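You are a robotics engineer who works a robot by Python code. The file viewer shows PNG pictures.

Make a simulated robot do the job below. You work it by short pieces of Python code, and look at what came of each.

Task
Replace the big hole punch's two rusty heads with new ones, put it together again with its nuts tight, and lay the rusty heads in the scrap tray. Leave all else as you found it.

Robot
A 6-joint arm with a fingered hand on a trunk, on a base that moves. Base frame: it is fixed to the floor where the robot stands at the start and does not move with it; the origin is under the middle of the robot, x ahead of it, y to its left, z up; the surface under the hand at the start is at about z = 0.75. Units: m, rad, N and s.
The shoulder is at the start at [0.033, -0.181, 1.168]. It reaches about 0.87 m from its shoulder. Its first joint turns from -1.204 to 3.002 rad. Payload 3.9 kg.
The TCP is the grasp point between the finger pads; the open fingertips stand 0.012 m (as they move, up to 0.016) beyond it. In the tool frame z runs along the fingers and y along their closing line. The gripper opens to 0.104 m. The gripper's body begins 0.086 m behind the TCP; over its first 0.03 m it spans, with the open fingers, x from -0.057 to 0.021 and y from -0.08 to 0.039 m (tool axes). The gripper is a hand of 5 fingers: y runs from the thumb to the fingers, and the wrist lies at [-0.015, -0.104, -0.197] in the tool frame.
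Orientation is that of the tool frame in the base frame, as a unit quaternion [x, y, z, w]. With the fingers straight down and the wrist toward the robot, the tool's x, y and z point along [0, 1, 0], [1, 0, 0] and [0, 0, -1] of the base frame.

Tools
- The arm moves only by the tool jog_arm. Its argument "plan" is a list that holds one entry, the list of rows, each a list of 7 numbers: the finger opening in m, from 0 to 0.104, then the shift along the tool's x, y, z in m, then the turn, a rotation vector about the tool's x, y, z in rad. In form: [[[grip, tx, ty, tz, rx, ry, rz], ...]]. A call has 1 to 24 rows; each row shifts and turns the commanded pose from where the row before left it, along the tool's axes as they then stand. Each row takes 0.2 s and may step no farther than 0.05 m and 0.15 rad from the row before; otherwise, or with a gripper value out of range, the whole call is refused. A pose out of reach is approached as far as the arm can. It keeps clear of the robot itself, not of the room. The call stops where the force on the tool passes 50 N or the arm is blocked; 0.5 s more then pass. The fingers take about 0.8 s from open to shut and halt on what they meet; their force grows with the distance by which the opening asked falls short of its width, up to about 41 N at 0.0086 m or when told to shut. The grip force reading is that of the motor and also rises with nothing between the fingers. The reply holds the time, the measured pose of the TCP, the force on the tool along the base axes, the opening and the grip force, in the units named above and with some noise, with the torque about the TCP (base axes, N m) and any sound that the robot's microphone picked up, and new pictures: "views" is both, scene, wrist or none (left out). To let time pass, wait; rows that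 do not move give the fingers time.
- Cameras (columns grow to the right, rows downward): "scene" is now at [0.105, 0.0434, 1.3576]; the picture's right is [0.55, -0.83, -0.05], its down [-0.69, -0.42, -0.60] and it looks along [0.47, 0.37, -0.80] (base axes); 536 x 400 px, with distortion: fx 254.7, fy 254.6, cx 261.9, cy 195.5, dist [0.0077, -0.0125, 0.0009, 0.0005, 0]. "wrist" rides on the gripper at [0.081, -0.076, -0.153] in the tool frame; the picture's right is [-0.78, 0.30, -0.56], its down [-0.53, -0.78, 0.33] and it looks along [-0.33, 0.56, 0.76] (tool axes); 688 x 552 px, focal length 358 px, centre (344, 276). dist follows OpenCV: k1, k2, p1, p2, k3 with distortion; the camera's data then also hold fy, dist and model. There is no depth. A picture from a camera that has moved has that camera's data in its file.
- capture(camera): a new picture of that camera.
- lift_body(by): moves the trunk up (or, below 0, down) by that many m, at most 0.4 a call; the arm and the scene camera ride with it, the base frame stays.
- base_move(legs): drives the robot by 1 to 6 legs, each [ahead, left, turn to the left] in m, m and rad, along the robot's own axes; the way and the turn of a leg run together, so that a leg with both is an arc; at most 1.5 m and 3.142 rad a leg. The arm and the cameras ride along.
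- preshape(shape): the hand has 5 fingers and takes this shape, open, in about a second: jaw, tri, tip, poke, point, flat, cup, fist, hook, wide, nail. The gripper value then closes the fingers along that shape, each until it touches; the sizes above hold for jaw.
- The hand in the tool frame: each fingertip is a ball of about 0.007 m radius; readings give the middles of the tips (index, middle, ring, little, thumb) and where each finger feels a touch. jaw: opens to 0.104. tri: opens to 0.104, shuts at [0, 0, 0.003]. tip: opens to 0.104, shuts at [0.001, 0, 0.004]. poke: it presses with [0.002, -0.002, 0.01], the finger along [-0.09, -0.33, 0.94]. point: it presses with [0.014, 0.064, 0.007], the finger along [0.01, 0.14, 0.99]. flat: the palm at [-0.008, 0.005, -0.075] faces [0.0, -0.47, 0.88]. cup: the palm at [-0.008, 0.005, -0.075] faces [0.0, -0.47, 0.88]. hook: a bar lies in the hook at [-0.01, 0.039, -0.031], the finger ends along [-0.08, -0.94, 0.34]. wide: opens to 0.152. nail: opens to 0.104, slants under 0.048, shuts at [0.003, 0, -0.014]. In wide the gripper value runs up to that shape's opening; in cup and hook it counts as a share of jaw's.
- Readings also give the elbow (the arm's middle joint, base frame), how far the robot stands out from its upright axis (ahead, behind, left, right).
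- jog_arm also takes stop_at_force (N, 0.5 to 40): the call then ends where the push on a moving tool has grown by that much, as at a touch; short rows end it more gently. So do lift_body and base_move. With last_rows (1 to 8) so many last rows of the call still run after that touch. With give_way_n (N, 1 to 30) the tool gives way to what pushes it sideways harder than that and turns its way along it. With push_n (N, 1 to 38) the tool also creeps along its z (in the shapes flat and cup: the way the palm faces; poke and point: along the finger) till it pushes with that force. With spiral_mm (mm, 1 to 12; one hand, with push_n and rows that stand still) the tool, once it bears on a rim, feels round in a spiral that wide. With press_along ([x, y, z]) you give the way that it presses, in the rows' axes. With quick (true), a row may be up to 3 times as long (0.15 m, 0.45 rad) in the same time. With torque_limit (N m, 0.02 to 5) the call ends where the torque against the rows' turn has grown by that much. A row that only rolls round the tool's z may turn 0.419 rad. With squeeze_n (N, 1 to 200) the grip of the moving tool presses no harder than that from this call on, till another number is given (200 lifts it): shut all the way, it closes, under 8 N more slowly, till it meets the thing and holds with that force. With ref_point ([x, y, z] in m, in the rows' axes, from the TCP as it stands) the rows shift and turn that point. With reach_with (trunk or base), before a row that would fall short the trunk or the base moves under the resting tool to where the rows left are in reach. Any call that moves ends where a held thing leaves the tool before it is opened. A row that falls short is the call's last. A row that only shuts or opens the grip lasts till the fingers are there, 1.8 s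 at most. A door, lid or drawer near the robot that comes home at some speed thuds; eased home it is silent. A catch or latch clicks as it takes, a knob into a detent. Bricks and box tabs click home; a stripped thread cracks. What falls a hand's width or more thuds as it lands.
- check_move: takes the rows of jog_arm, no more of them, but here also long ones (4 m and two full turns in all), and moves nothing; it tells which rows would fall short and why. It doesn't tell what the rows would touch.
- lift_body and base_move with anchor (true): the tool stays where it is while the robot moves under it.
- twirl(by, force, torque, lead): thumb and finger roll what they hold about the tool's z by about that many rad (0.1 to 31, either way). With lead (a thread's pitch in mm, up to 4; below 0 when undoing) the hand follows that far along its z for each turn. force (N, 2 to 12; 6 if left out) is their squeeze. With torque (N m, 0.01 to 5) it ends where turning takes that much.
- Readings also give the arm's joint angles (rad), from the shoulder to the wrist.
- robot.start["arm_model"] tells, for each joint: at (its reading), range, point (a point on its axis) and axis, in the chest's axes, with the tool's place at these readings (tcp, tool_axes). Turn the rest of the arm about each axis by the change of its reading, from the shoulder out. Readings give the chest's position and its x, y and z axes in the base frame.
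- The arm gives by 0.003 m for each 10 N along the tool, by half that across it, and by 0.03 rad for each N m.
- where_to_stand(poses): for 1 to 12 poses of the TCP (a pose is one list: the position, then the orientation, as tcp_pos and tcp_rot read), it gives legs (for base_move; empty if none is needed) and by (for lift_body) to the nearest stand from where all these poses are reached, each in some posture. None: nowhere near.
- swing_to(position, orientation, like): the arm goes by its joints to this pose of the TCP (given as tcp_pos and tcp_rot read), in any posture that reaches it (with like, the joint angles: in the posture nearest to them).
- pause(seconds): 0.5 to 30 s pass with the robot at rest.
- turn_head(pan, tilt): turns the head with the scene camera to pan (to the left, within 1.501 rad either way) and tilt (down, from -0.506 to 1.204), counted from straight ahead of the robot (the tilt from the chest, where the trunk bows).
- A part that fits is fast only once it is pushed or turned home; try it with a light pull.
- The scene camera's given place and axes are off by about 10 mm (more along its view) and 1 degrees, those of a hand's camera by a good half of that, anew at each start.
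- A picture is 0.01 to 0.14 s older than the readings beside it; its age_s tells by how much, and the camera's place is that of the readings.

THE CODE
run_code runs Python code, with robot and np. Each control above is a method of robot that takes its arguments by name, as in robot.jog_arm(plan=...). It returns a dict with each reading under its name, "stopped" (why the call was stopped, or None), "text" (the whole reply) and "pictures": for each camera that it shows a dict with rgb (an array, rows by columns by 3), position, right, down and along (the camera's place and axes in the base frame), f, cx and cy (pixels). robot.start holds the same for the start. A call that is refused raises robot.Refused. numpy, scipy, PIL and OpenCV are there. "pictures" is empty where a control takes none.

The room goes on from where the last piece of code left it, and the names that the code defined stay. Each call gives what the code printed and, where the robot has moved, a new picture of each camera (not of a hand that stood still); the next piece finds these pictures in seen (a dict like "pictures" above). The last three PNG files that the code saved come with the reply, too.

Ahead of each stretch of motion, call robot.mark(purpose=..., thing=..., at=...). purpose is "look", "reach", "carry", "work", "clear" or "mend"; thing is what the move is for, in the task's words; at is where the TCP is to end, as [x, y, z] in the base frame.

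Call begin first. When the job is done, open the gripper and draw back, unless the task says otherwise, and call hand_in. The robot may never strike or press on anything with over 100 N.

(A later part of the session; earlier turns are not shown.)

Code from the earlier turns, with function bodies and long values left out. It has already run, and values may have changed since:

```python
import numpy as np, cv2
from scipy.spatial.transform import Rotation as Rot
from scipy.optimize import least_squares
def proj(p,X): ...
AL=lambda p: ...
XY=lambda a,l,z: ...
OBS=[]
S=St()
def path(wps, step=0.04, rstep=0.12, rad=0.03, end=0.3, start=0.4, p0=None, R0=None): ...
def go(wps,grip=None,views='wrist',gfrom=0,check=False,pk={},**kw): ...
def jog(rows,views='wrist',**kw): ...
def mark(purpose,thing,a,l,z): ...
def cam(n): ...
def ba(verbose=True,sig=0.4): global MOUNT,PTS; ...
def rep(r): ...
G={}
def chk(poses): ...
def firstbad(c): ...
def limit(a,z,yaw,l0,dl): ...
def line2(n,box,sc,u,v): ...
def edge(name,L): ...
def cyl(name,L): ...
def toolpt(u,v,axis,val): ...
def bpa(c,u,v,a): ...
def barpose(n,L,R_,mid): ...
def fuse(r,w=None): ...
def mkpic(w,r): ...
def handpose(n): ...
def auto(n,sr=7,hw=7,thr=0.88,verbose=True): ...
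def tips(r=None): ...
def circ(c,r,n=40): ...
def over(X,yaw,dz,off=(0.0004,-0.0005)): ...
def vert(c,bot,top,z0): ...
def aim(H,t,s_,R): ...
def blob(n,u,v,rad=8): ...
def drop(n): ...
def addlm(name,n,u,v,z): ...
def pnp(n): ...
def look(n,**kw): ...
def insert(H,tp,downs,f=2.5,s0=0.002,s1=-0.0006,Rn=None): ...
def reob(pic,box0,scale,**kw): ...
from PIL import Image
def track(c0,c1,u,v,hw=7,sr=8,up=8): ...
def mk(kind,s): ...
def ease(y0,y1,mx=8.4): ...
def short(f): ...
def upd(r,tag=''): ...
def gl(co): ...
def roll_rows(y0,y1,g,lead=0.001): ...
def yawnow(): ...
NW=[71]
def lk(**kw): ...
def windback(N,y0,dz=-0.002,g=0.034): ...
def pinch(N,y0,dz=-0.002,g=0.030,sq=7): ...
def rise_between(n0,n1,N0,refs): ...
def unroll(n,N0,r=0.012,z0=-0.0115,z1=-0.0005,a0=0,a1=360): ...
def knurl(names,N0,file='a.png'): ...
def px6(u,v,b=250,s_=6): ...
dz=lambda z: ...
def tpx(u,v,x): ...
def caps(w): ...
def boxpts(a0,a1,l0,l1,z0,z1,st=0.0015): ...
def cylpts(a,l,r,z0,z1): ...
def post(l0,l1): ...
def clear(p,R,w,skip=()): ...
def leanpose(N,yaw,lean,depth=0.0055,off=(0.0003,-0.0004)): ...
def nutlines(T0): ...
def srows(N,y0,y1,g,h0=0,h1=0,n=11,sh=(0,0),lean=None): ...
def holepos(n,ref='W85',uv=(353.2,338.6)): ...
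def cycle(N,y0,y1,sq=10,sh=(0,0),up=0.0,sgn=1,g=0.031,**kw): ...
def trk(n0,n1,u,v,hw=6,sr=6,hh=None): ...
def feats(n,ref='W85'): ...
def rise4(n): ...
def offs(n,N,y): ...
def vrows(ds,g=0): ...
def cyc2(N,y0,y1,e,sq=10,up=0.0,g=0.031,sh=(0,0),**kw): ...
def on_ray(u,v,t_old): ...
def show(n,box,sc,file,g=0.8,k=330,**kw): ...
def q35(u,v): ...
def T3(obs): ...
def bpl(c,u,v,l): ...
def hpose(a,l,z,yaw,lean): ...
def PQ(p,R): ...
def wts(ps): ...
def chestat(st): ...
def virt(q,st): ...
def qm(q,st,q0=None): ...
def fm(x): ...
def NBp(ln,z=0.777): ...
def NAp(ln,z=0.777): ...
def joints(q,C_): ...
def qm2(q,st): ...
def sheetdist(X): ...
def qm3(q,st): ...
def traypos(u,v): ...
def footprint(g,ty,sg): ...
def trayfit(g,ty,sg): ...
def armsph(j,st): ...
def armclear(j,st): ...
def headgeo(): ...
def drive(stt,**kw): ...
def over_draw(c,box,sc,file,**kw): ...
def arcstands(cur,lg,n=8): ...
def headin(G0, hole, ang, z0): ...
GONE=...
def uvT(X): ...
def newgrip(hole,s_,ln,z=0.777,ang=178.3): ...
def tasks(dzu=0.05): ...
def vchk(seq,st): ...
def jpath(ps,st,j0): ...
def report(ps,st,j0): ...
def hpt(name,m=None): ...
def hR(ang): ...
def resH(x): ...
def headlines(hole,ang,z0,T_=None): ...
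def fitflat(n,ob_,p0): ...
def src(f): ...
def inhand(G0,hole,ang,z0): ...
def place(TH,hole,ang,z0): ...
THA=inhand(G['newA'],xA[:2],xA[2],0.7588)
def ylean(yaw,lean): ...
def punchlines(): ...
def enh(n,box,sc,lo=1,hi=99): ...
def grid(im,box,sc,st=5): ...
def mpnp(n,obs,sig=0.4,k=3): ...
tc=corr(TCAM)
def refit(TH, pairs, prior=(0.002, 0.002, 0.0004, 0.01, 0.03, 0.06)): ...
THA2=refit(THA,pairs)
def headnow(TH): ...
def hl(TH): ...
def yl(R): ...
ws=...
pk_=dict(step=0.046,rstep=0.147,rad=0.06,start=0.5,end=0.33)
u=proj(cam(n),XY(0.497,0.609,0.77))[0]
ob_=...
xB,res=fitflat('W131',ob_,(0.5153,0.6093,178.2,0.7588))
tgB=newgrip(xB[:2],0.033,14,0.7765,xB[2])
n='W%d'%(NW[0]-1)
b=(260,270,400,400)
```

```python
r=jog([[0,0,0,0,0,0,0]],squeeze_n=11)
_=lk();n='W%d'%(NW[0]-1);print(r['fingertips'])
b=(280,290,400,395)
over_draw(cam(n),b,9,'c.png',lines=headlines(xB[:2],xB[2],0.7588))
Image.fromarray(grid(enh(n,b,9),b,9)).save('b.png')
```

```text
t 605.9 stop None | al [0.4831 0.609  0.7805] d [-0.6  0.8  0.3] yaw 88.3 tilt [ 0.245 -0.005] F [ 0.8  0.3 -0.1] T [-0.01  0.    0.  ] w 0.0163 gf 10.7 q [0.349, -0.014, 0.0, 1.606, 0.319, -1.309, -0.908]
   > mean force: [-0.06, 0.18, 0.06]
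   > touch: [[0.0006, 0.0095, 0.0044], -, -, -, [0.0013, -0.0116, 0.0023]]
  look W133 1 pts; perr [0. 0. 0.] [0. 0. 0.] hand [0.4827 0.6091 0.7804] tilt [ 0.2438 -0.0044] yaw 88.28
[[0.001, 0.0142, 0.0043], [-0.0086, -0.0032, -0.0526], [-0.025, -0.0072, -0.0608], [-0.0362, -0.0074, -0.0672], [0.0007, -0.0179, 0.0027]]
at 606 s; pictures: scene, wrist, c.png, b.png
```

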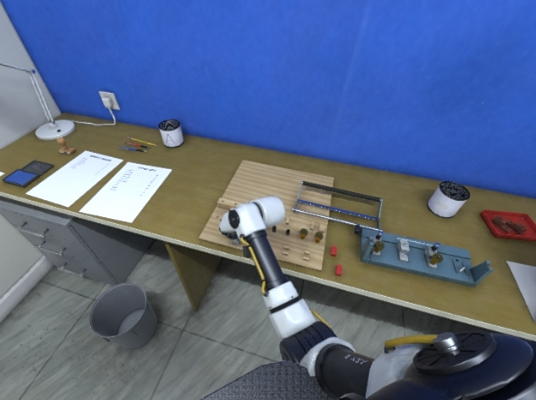

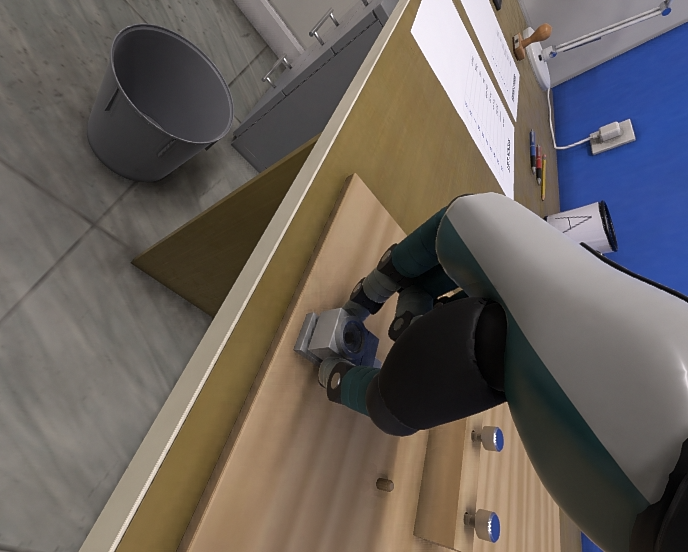

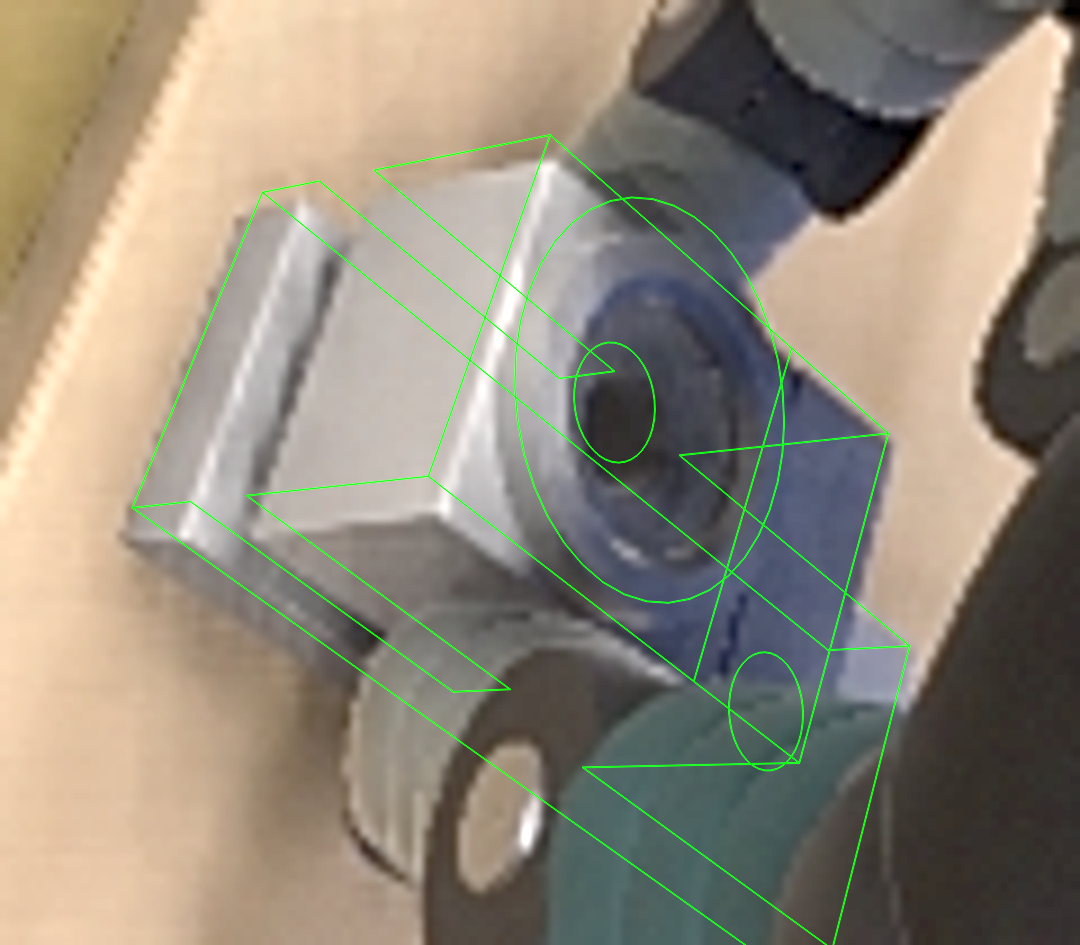

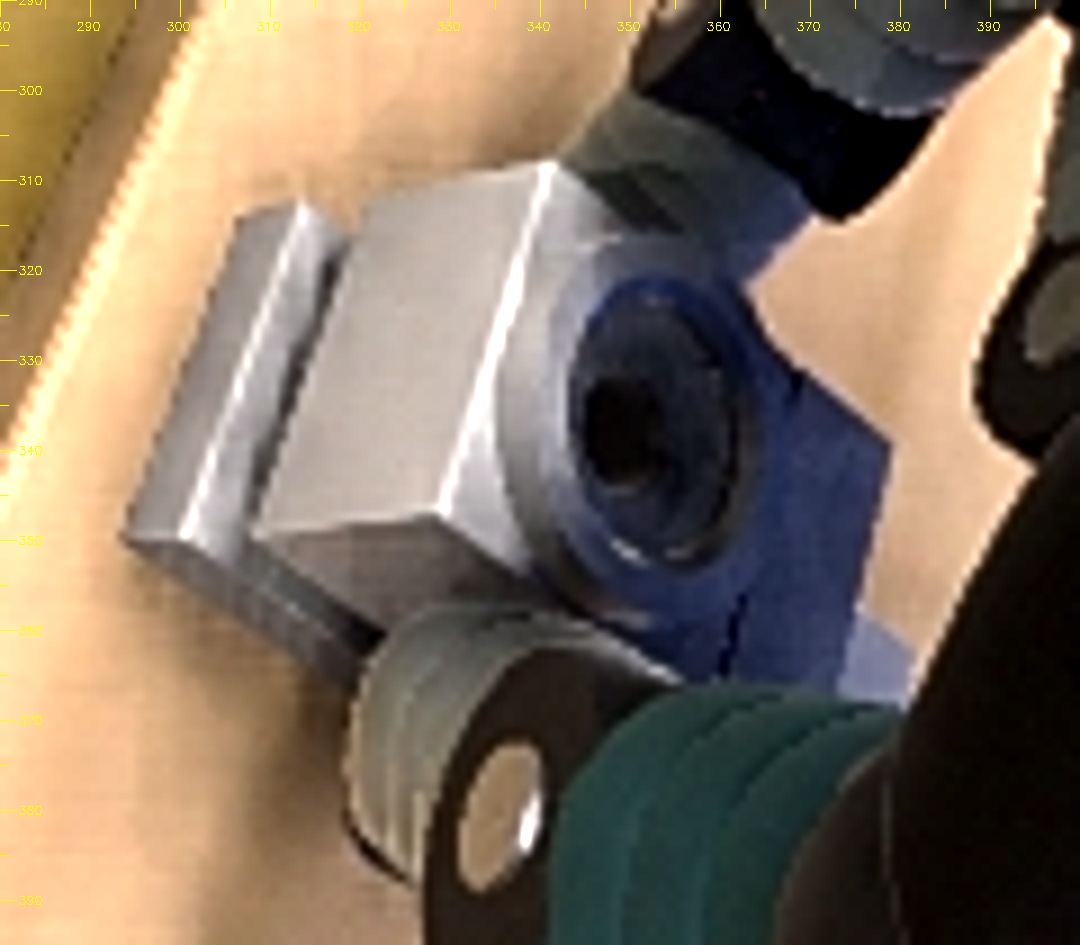

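```python
o132={'end_top_m':(343.7,306.0),'end_top_p':(330.3,345.1),'end_0_p':(295.4,346.9),'end_0_m':(310.0,311.7),'web_top_m':(381.0,339.6),'end_s1_p':(309.3,347.1),'bore':(350.4,335.7)}
o133={'end_top_m':(341.2,307.9),'end_top_p':(328.9,347.2),'end_0_p':(293.8,350.0),'end_0_m':(306.4,314.1),'web_top_m':(379.0,339.2),'end_s1_p':(308.3,349.7),'bore':(348.9,338.1)}
print(fitflat('W132',o132,(*xB,0.7588)));xB2,res=fitflat('W133',o133,(*xB,0.7588));print(xB2,res)
G['newB']=(S.p.copy(),S.R.copy())
for k in list(PTS):
    if k.startswith('hB'): GONE.add(k) if isinstance(GONE,set) else GONE.append(k)
THB=inhand(G['newB'],xB2[:2],xB2[2],0.7588)
mark('carry','second new head',0.582,-0.0607,0.796)
r=go([(S.p+dz(0.05),S.R.copy())],grip=0,pk=dict(step=0.02,start=0.2,end=0.5))
_=lk();n='W%d'%(NW[0]-1);print(r['fingertips'])
over_draw(cam(n),b,9,'c.png',lines=hl(THB))
Image.fromarray(grid(enh(n,b,9),b,9)).save('b.png')
```

```text
(array([  0.5161,   0.6085, 178.4148]), np.float64(0.6872695544337999))
[  0.5161   0.6086 180.7119] 0.7619586089022271
t 607.5 stop None | al [0.4816 0.6097 0.8302] d [ 0.9  0.5 -0.5] yaw 88.3 tilt [ 0.243 -0.004] F [ 0.3  0.5 -1.3] T [-0.02 -0.03  0.  ] w 0.0162 gf 10.8 q [0.386, -0.019, 0.0, 1.719, 0.307, -1.452, -0.86]
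   > touch: [[0.0007, 0.0103, 0.0038], -, -, -, [0.0007, -0.0117, 0.0023]]
  look W134 1 pts; perr [0. 0. 0.] [0. 0. 0.] hand [0.4816 0.6099 0.83  ] tilt [ 0.2427 -0.0039] yaw 88.30
[[0.001, 0.0142, 0.0043], [-0.0093, -0.002, -0.0583], [-0.0246, -0.0052, -0.065], [-0.0366, -0.0047, -0.0704], [0.0013, -0.0172, 0.0031]]
at 608 s; pictures: scene, wrist, c.png, b.png
```

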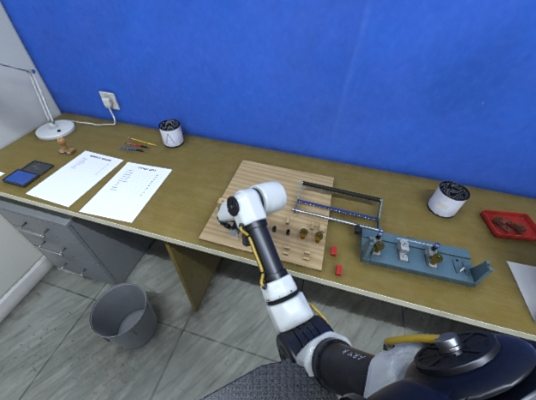

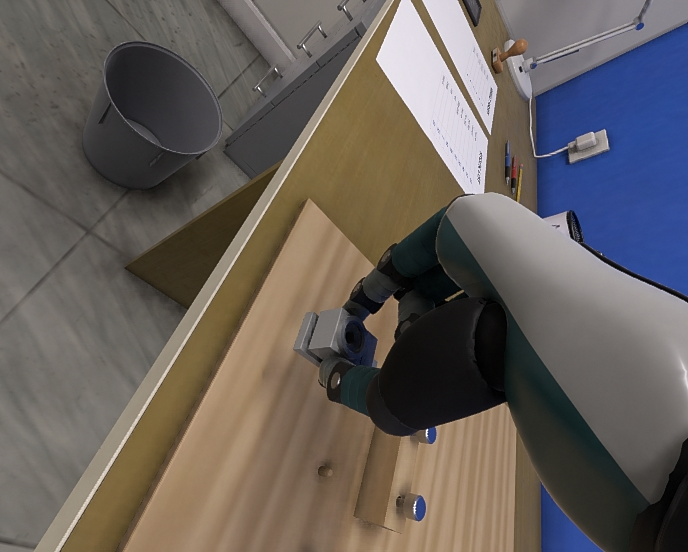

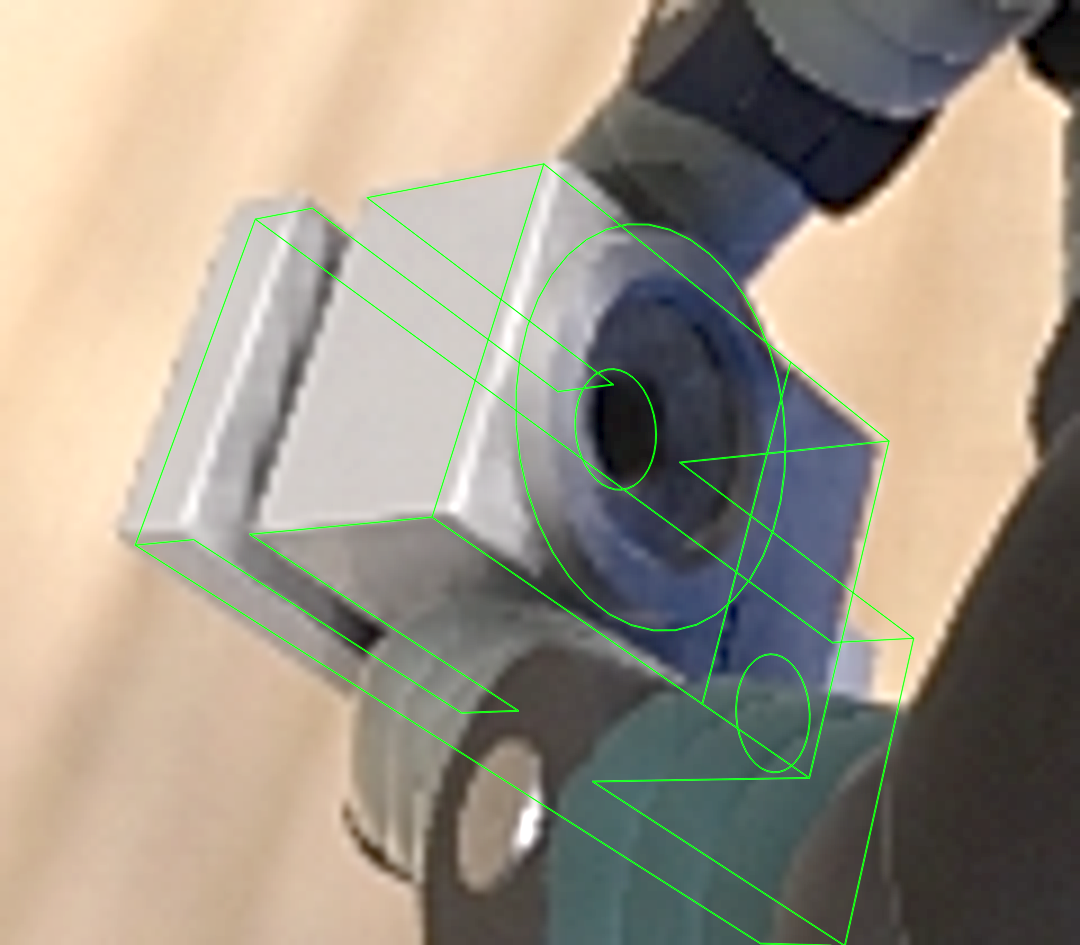

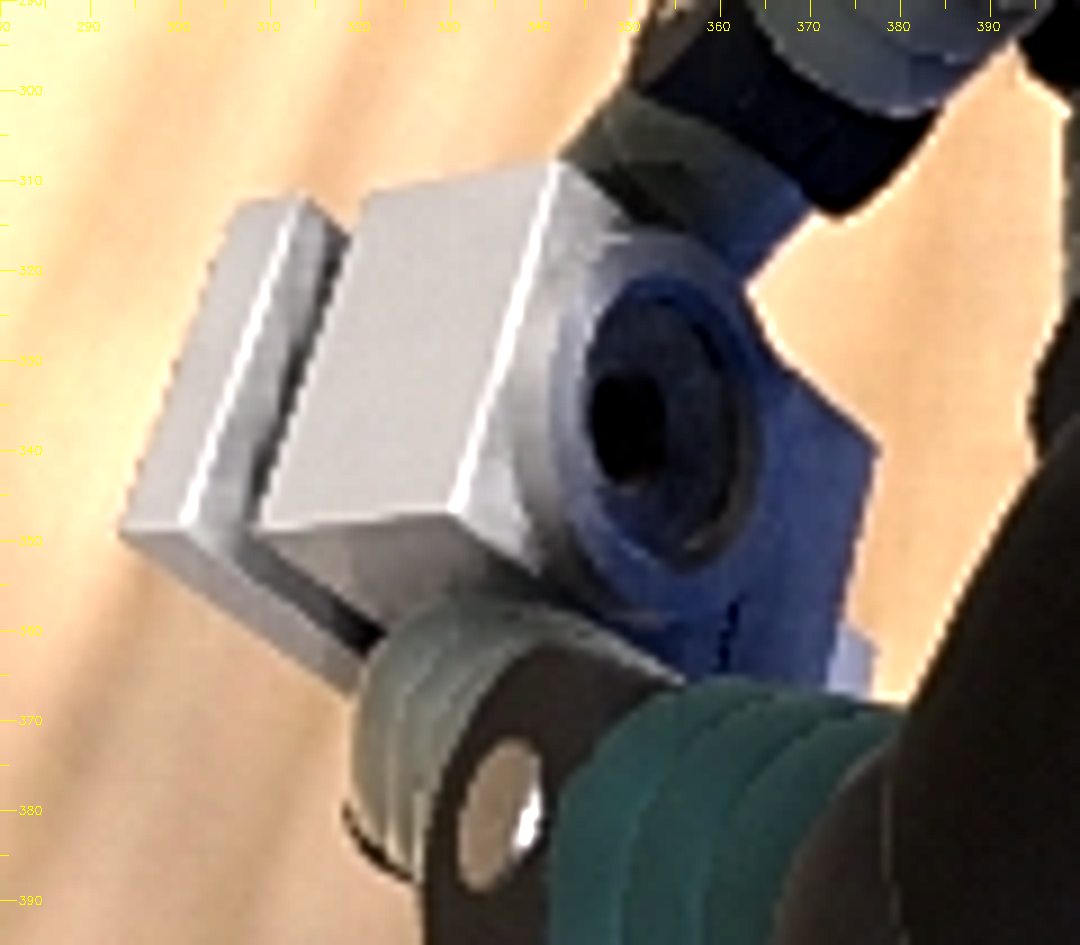

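```python
o133['tab_tab_m']=(381.8,362.3)
o134={'end_top_m':(341.9,307.9),'end_top_p':(330.4,346.8),'end_0_p':(293.4,349.2),'end_0_m':(306.9,312.9),'web_top_m':(377.8,340.2),'end_s1_p':(308.3,348.8),'bore':(349.7,337.4),'tab_tab_m':(377.2,362.3)}
def refit(TH,pairs,prior=(0.001,0.001,0.001,0.02,0.15,0.06),c0=(0.033,0,0.018)):
    Xh=np.array([p[0] for p in pairs]);d=np.array([np.array(p[2])-np.array(p[1]) for p in pairs]);c0=np.array(c0)
    def T2(x):
        Rr=Rot.from_rotvec(x[3:]).as_matrix();return TH[0]+TH[1]@(x[:3]+c0-Rr@c0),TH[1]@Rr
    U0=proj(tc,TH[0]+Xh@TH[1].T)
    def fn(x):
        p_,R_=T2(x);return np.r_[((proj(tc,p_+Xh@R_.T)-U0-d)/0.3).ravel(),x/np.array(prior)]
    s_=least_squares(fn,np.zeros(6),x_scale=0.001);print('shift mm',np.round(s_.x[:3]*1000,2),'rot deg',np.round(np.degrees(s_.x[3:]),2),'res',np.round(np.std(s_.fun[:-6])*0.3,2))
    return T2(s_.x)
THB2=refit(THB,[(hpt(k),o133[k],o134[k]) for k in o134])
headnow(THB2)
hovB=place(THB2,(0.548,-0.0607),0,0.809);print(AL(hovB[0]),yl(hovB[1]))
ws=[(XY(0.50,0.592,0.865),ylean(75,14)),(XY(0.63,0.47,0.873),ylean(25,14)),(XY(0.66,0.25,0.878),ylean(-30,15)),(XY(0.65,0.06,0.878),ylean(-62,17)),(hovB[0]+XY(0.018,0.010,0.036),ylean(-87,18)),hovB]
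pk_=dict(step=0.048,rstep=0.147,rad=0.06,start=0.5,end=0.33)
ps=path(ws,**pk_);print(len(ps))
for p,R in ps: print(AL(p),yl(R),clear(p,R,0.018))
```

```text
shift mm [-0.31 -0.31 -0.54] rot deg [ 0.35 -3.08 -0.47] res 0.41
hole bottom [0.5143 0.6093 0.806 ] ang -179.76 up [0.0547 0.0061]
[ 0.5819 -0.0613  0.8311] (np.float64(-91.9), np.float64(17.2))
24
[0.4873 0.6044 0.8408] (np.float64(84.2), np.float64(14.0)) (np.float64(342.9), 'postL', 'T')
[0.5058 0.5867 0.8605] (np.float64(76.0), np.float64(14.0)) (np.float64(330.4), 'postL', 'T')
[0.5224 0.571  0.8652] (np.float64(67.8), np.float64(14.0)) (np.float64(318.8), 'postL', 'T')
[0.5402 0.5543 0.8674] (np.float64(59.6), np.float64(14.0)) (np.float64(306.7), 'postL', 'T')
[0.5613 0.5344 0.8688] (np.float64(51.4), np.float64(14.0)) (np.float64(292.1), 'postL', 'T')
[0.5827 0.5144 0.8701] (np.float64(43.2), np.float64(14.0)) (np.float64(276.7), 'postL', 'T')
[0.6028 0.4932 0.8714] (np.float64(35.0), np.float64(14.0)) (np.float64(260.9), 'postL', 'T')
[0.6194 0.4685 0.8725] (np.float64(26.8), np.float64(14.0)) (np.float64(242.7), 'postL', 'T')
[0.631  0.4417 0.8735] (np.float64(18.5), np.float64(14.1)) (np.float64(222.3), 'postL', 'T')
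[0.638  0.4113 0.8743] (np.float64(10.3), np.float64(14.3)) (np.float64(197.9), 'postL', 'T')
[0.6425 0.3785 0.8751] (np.float64(2.1), np.float64(14.4)) (np.float64(171.9), 'postL', 'T')
[0.647  0.3456 0.8758] (np.float64(-6.1), np.float64(14.6)) (np.float64(147.7), 'postL', 'T')
[0.6514 0.3128 0.8766] (np.float64(-14.3), np.float64(14.7)) (np.float64(126.6), 'postL', 'T')
[0.6552 0.2805 0.8772] (np.float64(-22.5), np.float64(14.9)) (np.float64(109.7), 'postL', 'T')
[0.6573 0.247  0.8777] (np.float64(-30.8), np.float64(15.0)) (np.float64(92.3), 'pin1', 'T')
[0.6573 0.2004 0.878 ] (np.float64(-38.4), np.float64(15.5)) (np.float64(68.3), 'pin1', 'T')
[0.6549 0.1536 0.878 ] (np.float64(-46.2), np.float64(16.0)) (np.float64(63.0), 'pin1', 'T')
[0.6522 0.107  0.8779] (np.float64(-54.2), np.float64(16.5)) (np.float64(80.9), 'pin1', 'T')
[0.6458 0.0653 0.8769] (np.float64(-62.4), np.float64(17.0)) (np.float64(74.2), 'pin3', 'I')
[0.6327 0.0225 0.8742] (np.float64(-70.5), np.float64(17.3)) (np.float64(49.8), 'pin3', 'T')
[ 0.6168 -0.0135  0.8705] (np.float64(-78.7), np.float64(17.7)) (np.float64(38.7), 'pin3', 'T')
[ 0.603  -0.0408  0.8639] (np.float64(-87.1), np.float64(18.0)) (np.float64(43.2), 'pin3', 'T')
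[ 0.5886 -0.0575  0.8445] (np.float64(-90.1), np.float64(17.5)) (np.float64(31.4), 'blk4', 'I')
[ 0.5819 -0.0613  0.8311] (np.float64(-91.9), np.float64(17.2)) (np.float64(18.3), 'blk4', 'T')
at 608 s; pictures: none, as the robot has not moved
```

```python
c=chk(ps);print(c['text'][:200])
assert firstbad(c) is None
r=go(ws,grip=0,pk=pk_)
_=lk();n='W%d'%(NW[0]-1);print(r['fingertips']);print([(o[0]) for o in OBS if o[1]==n])
headnow(THB2)
over_draw(cam(n),(230,280,410,420),6,'a.png',lines=punchlines()+hl(THB2))
Image.fromarray(grid(enh(n,b,9,1,90),b,9)).save('b.png')
over_draw(cam(n),(150,420,370,552),4.5,'c.png',lines=punchlines())
```

```text
every row is in reach
fingertips at the last pose, as now bent (base frame): [[0.582, 0.067, 0.828], [0.587, 0.085, 0.89], [0.573, 0.086, 0.902], [0.563, 0.084, 0.91], [0.576, 0.097, 0.829]]
t 612.9 stop None | al [ 0.5849 -0.0628  0.8342] d [-1.   0.6 -1. ] yaw -91.9 tilt [-0.294  0.   ] F [ 0.6 -0.7 -1.6] T [ 0.02 -0.   -0.01] w 0.0162 gf 10.6 q [0.37, 0.984, 0.0, 0.721, 0.278, -1.691, 1.541]
   > touch: [[0.0008, 0.0098, 0.0042], -, -, -, [0.0009, -0.0125, 0.0023]]
auto W135 nothing
  look W135 0 pts; perr [0. 0. 0.] [0. 0. 0.] hand [ 0.5846 -0.0632  0.8338] tilt [-0.2961 -0.0008] yaw -91.93
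[[0.001, 0.0142, 0.0043], [-0.0093, -0.002, -0.0583], [-0.0253, -0.0044, -0.0646], [-0.0371, -0.0056, -0.0717], [0.0011, -0.0165, 0.0028]]
[]
hole bottom [ 0.5507 -0.0627  0.8117] ang -0.00 up [0.0007 0.0001]
at 613 s; pictures: scene, wrist, a.png, b.png, c.png
```

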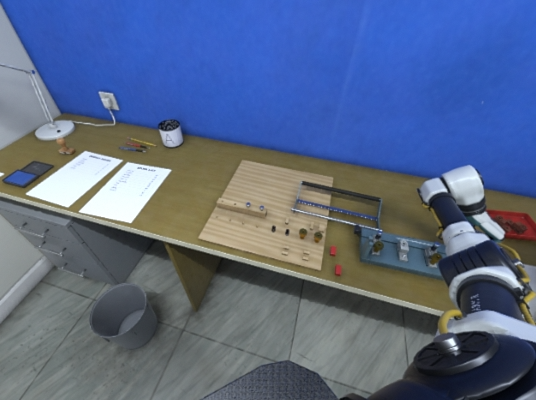

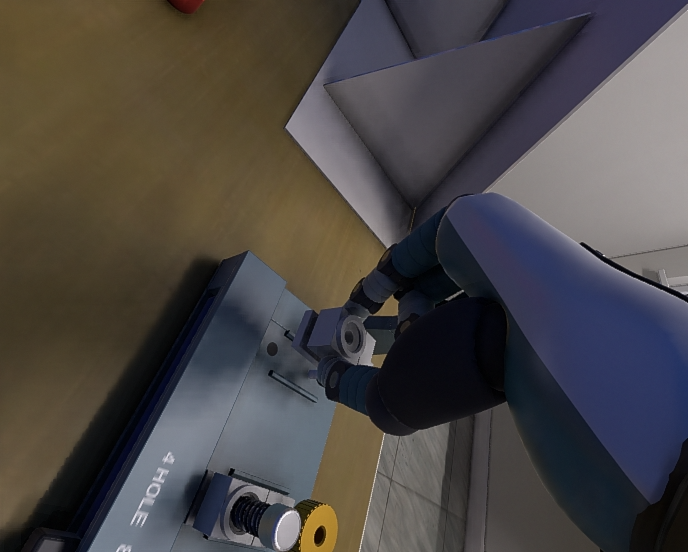

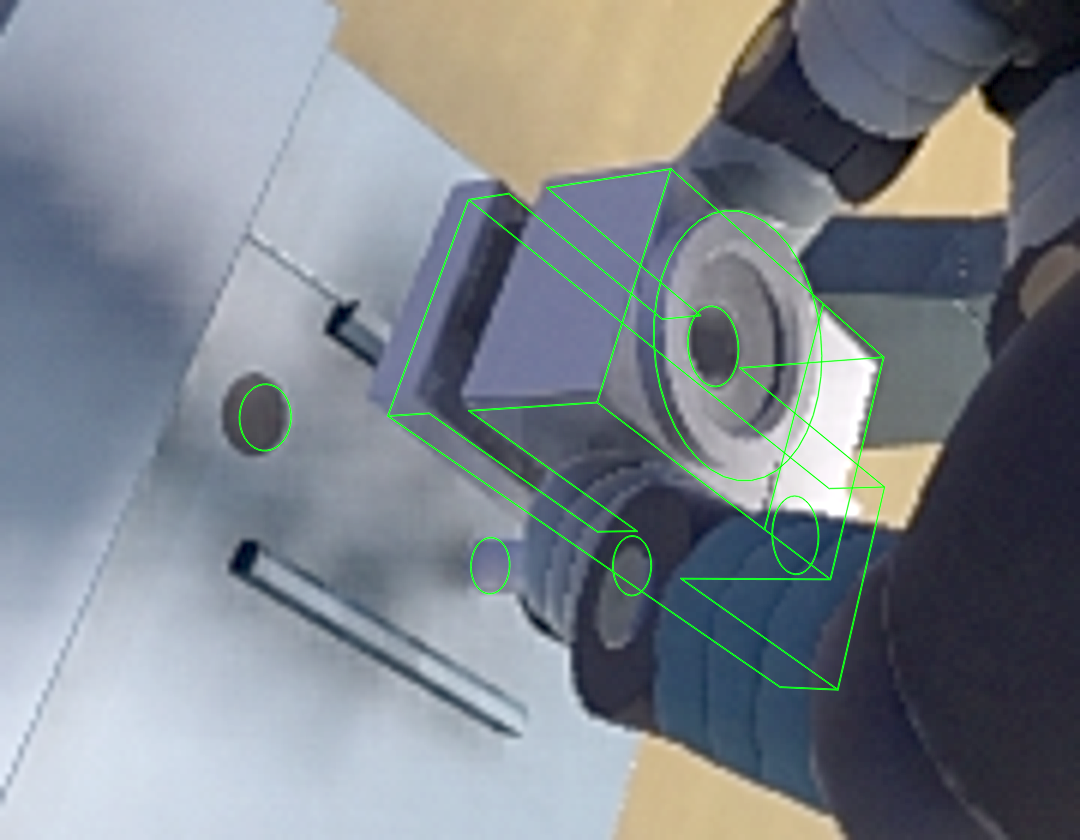

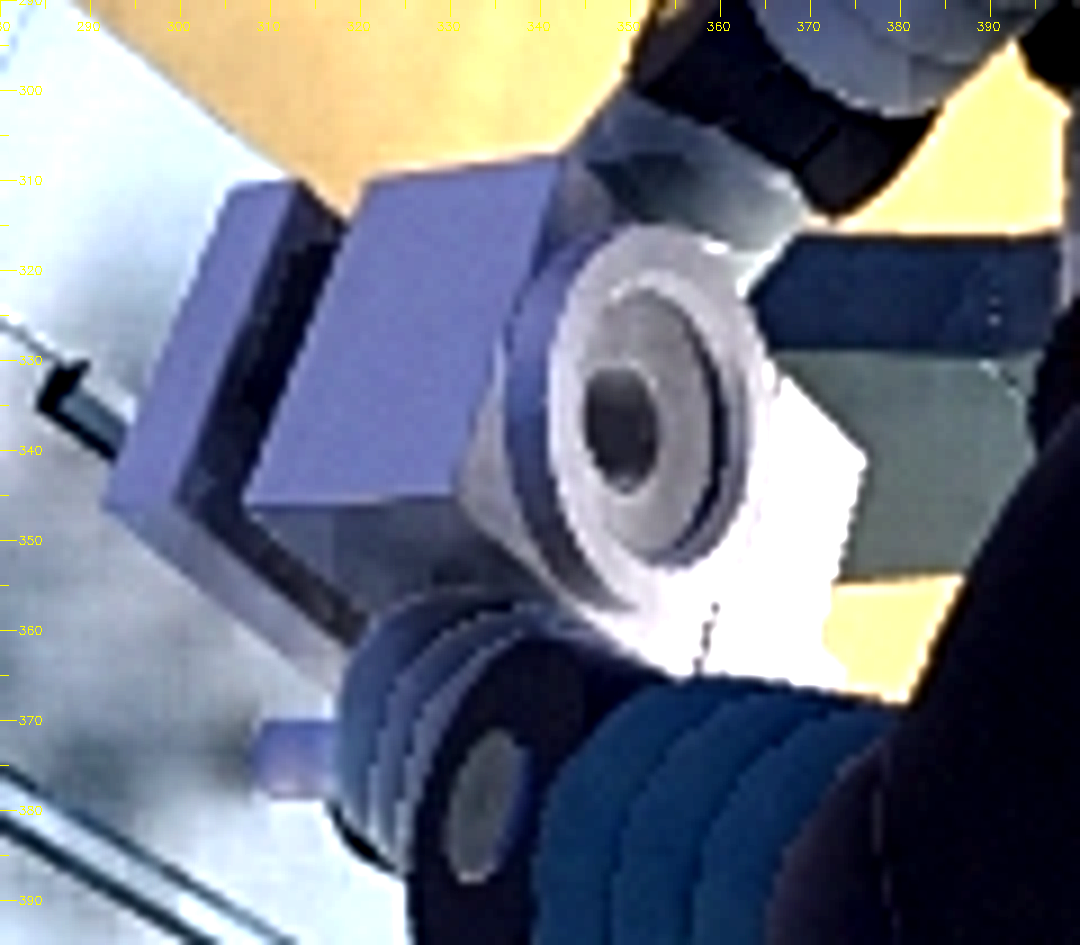

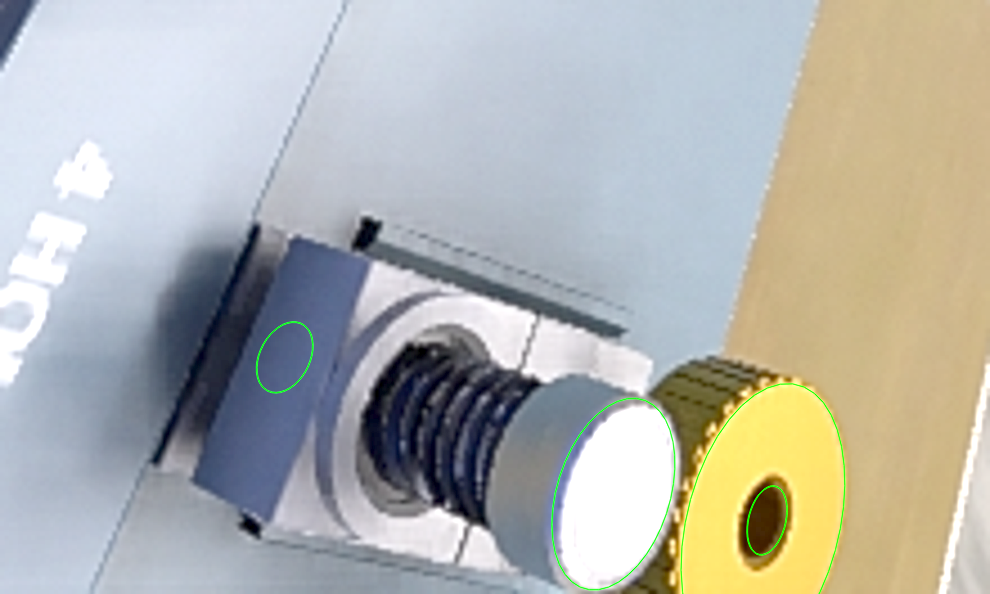

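```python
o135={'end_top_m':(342.4,307.0),'end_top_p':(330.4,345.2),'end_0_p':(291.6,346.1),'end_0_m':(305.7,310.8),'web_top_m':(376.4,341.0),'end_s1_p':(307.0,346.2),'bore':(349.0,337.6)}
THB3=refit(THB,[(hpt(k),o133[k],o135[k]) for k in o135])
THB0=inhand(handpose('W132'),(0.5161,0.6085),178.41,0.7588)
THB3b=refit(THB0,[(hpt(k),o132[k],o135[k]) for k in o135],prior=(0.002,0.002,0.001,0.02,0.15,0.1))
ob135=[(XY(0.5838,-0.0607,0.775),(272.8,349.0)),(XY(0.548,-0.0607,0.775),(311.3,374.5)),(XY(0.5475,0.0195,0.816),(150+765/4.5,420+522/4.5)),(XY(0.5835,0.0195,0.829),(150+619/4.5,420+494/4.5))]
S.p,S.R=mpnp('W135',ob135,k=1.5)
headnow(THB3);headnow(THB3b)
over_draw(cam(n),b,9,'a.png',lines=hl(THB3))
show(n,(260,320,340,410),11,'b.png',lines=punchlines())
print(AL(G['head4'][0]),yl(G['head4'][1]))
show('W110',(250,290,400,410),7,'c.png',lines=punchlines())
```

```text
shift mm [1.02 0.07 0.01] rot deg [-0.03 -4.95 -2.47] res 0.34
shift mm [ 1.41  1.16 -0.45] rot deg [ 1.39 -5.3  -0.61] res 0.48
res [[0.6, 0.3], [-0.0, -0.2], [0.2, -0.1], [-1.0, -0.0]] hand [ 0.5843 -0.0634  0.8336] yaw -91.96 tilt [-0.2974 -0.0021]
hole bottom [ 0.5523 -0.0615  0.811 ] ang -1.99 up [-0.0306  0.0095]
hole bottom [ 0.5525 -0.0607  0.8108] ang -2.52 up [-0.0362 -0.0129]
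[ 0.5816 -0.0614  0.796 ] (np.float64(-90.3), np.float64(15.1))
at 613 s; pictures: a.png, b.png, c.png
```

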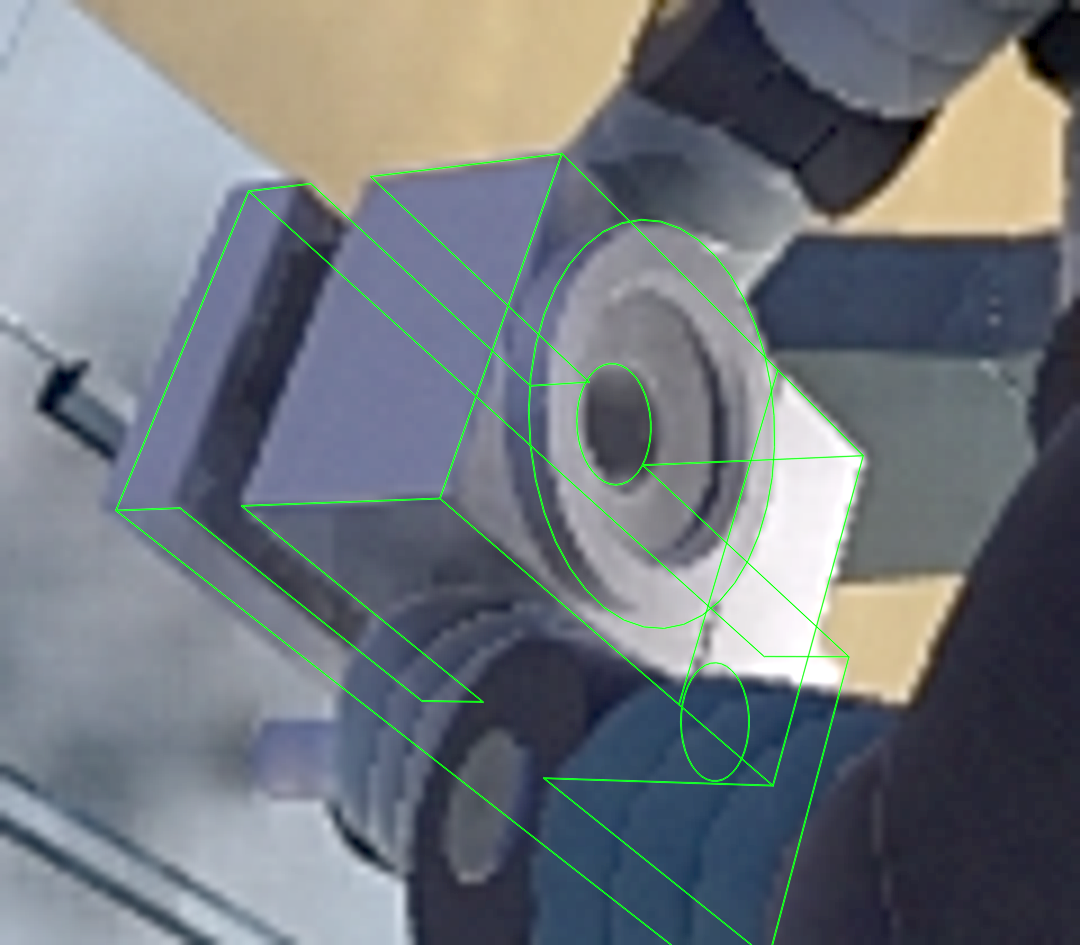

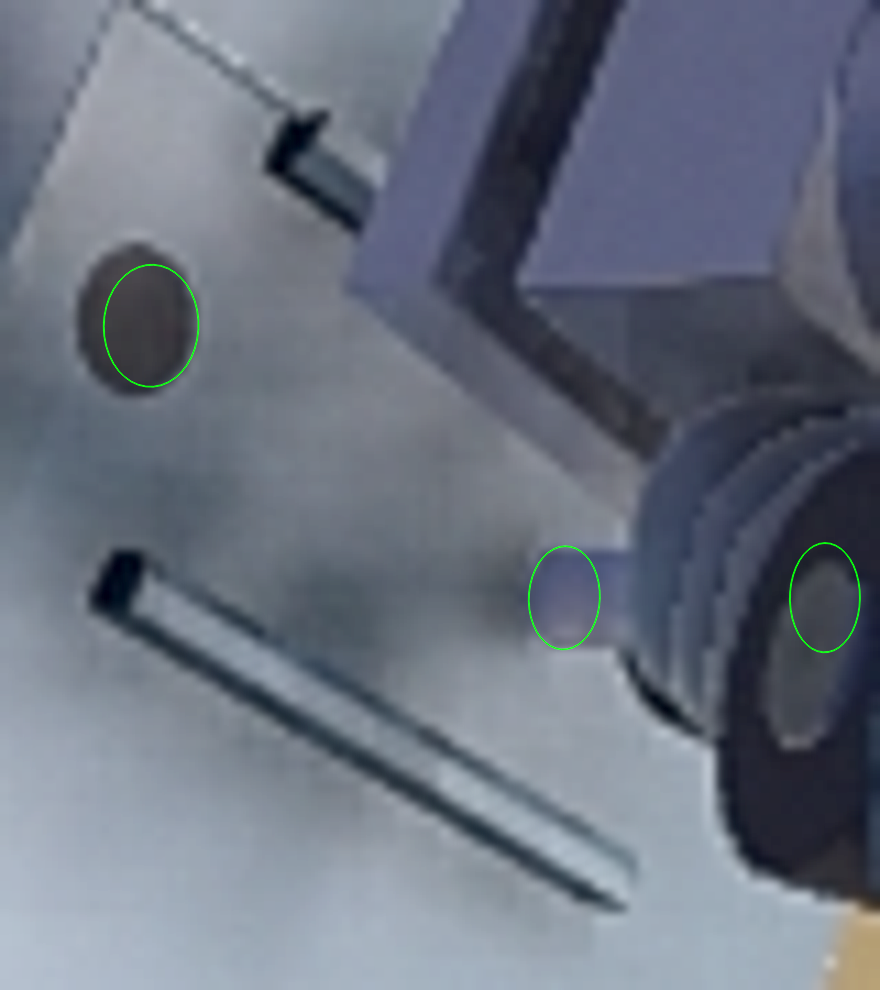

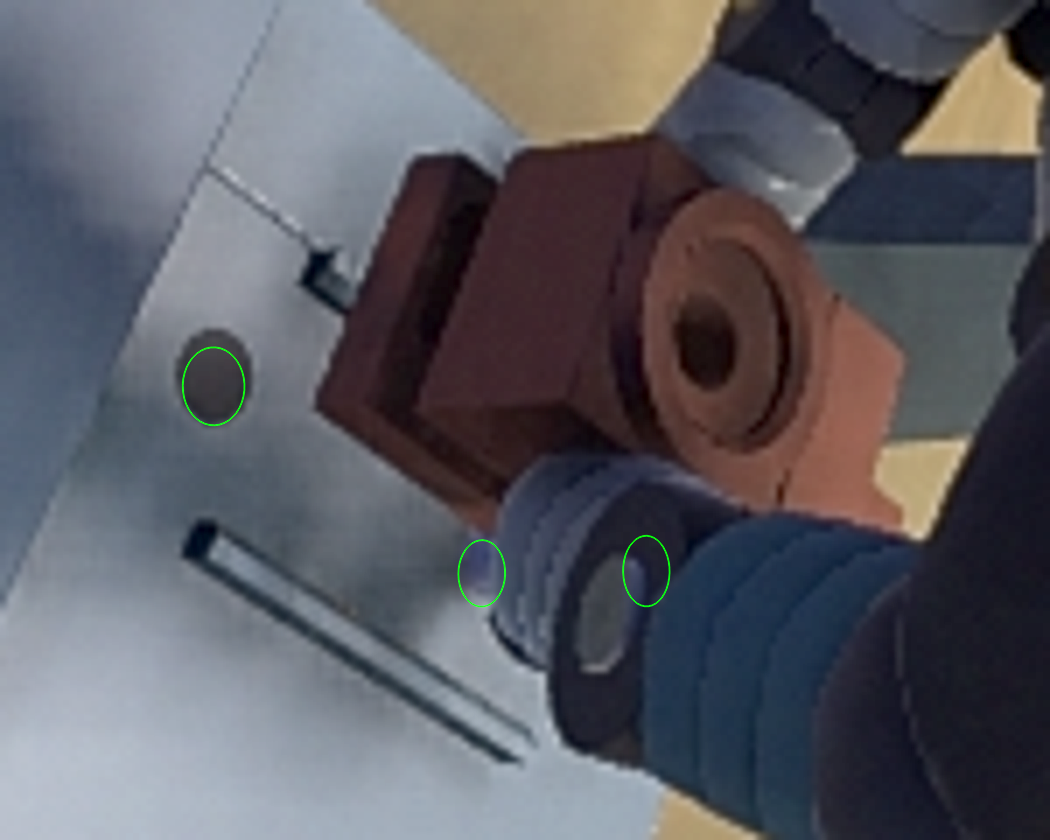

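```python
def lat(TH):
    # where the head's mid-plane crosses the line between the tips
    nrm=TH[1][:,1];y=(nrm@TH[0]-nrm[0]*0.001-nrm[2]*0.0035)/nrm[1];q=TH[1].T@(np.array([0.001,y,0.0035])-TH[0]);return round(y*1000,2),np.round(q*1000,1)
for k,T_ in dict(THA=THA,THA2=THA2,THB=THB,THB2=THB2,THB3=THB3,THB3b=THB3b).items(): print(k,lat(T_))
Image.fromarray(grid(enh('W109',b,9,1,80),b,9)).save('a.png')
Image.fromarray(grid(enh('W110',b,9,1,80),b,9)).save('b.png')
```

```text
THA (np.float64(-0.79), array([26.5,  0. , 17.9]))
THA2 (np.float64(-0.74), array([26.4, -0. , 18.3]))
THB (np.float64(-0.92), array([33.6, -0. , 18. ]))
THB2 (np.float64(-0.59), array([33.9, -0. , 18.5]))
THB3 (np.float64(-1.01), array([32.5,  0. , 18. ]))
THB3b (np.float64(-1.02), array([32.5,  0. , 18.1]))
at 613 s; pictures: a.png, b.png
```

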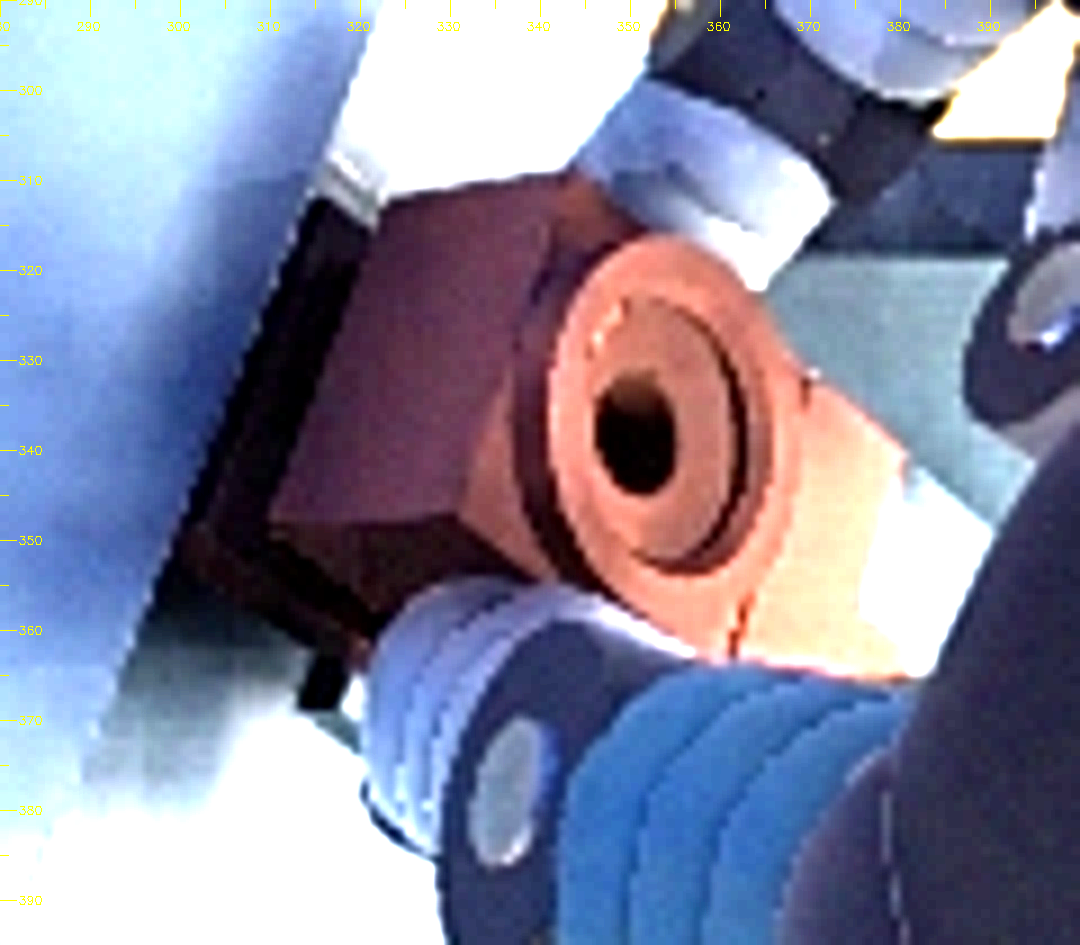

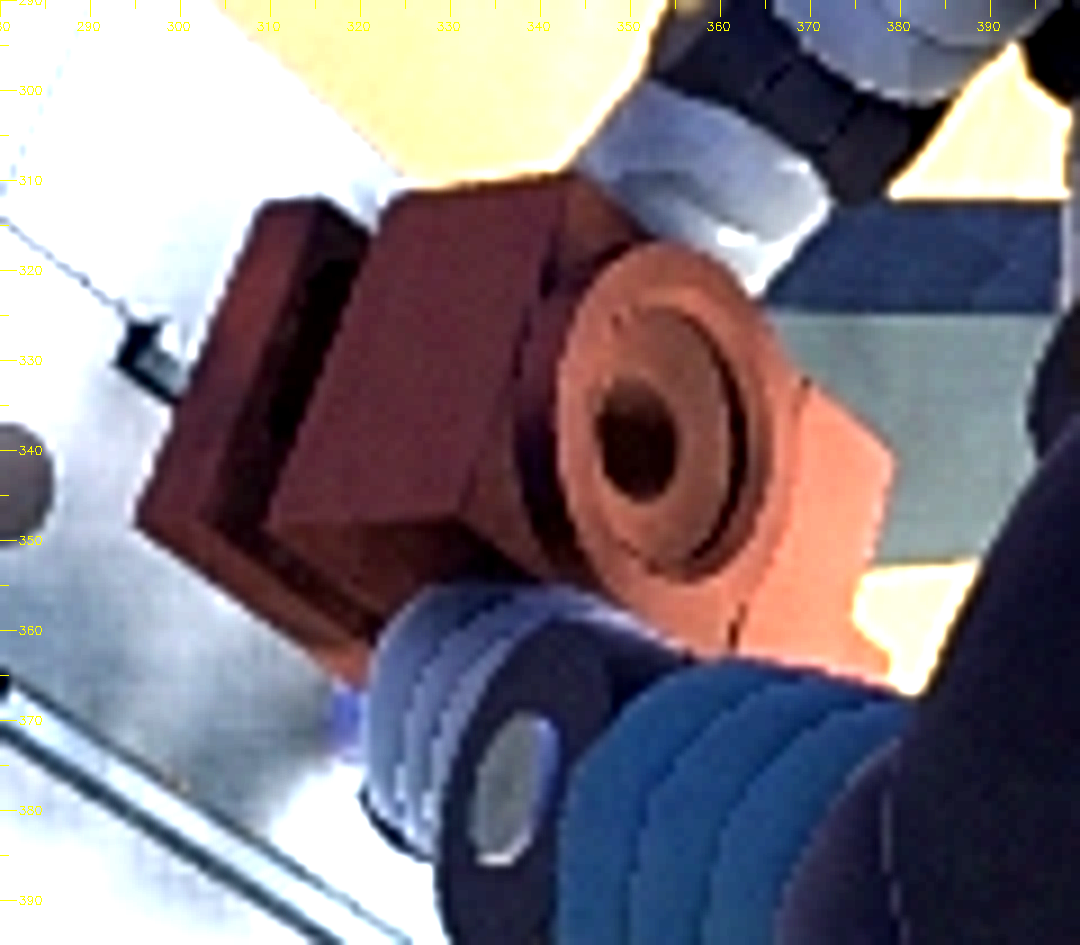

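```python
THB4=((THB3[0]+THB3b[0])/2,Rot.from_matrix([THB3[1],THB3b[1]]).mean().as_matrix())
t1=place(THB4,(0.5482,-0.0607),0,0.8000);print(AL(t1[0]),yl(t1[1]),clear(*t1,0.018))
r=go([t1],grip=0,pk=dict(step=0.005,start=0.6,end=0.4),stop_at_force=2.5)
_=lk();n='W%d'%(NW[0]-1);print(r['fingertips']);print([(o[0]) for o in OBS if o[1]==n])
headnow(THB4)
show(n,(260,320,340,410),11,'a.png',lines=punchlines())
Image.fromarray(grid(enh(n,b,9,1,90),b,9)).save('b.png')
over_draw(cam(n),(170,420,390,552),4.5,'c.png',lines=punchlines())
```

```text
[ 0.5809 -0.0617  0.8217] (np.float64(-89.7), np.float64(19.2)) (np.float64(8.9), 'blk4', 'T')
t 614.7 stop None | al [ 0.5785 -0.0598  0.8209] d [-0.6 -0.8 -0.1] yaw -90.0 tilt [-0.324 -0.015] F [-0.1  0.3 -1.1] T [ 0.   -0.02 -0.01] w 0.0162 gf 11.0 q [0.356, 0.96, 0.0, 0.717, 0.257, -1.679, 1.518]
   > touch: [[0.0009, 0.0103, 0.0041], -, -, -, [0.0011, -0.0123, 0.0027]]
auto W136 nothing
  look W136 0 pts; perr [0. 0. 0.] [0. 0. 0.] hand [ 0.5783 -0.0604  0.8207] tilt [-0.3242 -0.0166] yaw -90.00
[[0.001, 0.0142, 0.0043], [-0.0093, -0.002, -0.0583], [-0.0253, -0.0044, -0.0646], [-0.0371, -0.0056, -0.0717], [0.0011, -0.0165, 0.0028]]
[]
hole bottom [ 0.5457 -0.0593  0.7989] ang -0.32 up [-0.0049  0.0019]
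at 615 s; pictures: scene, wrist, a.png, b.png, c.png
```

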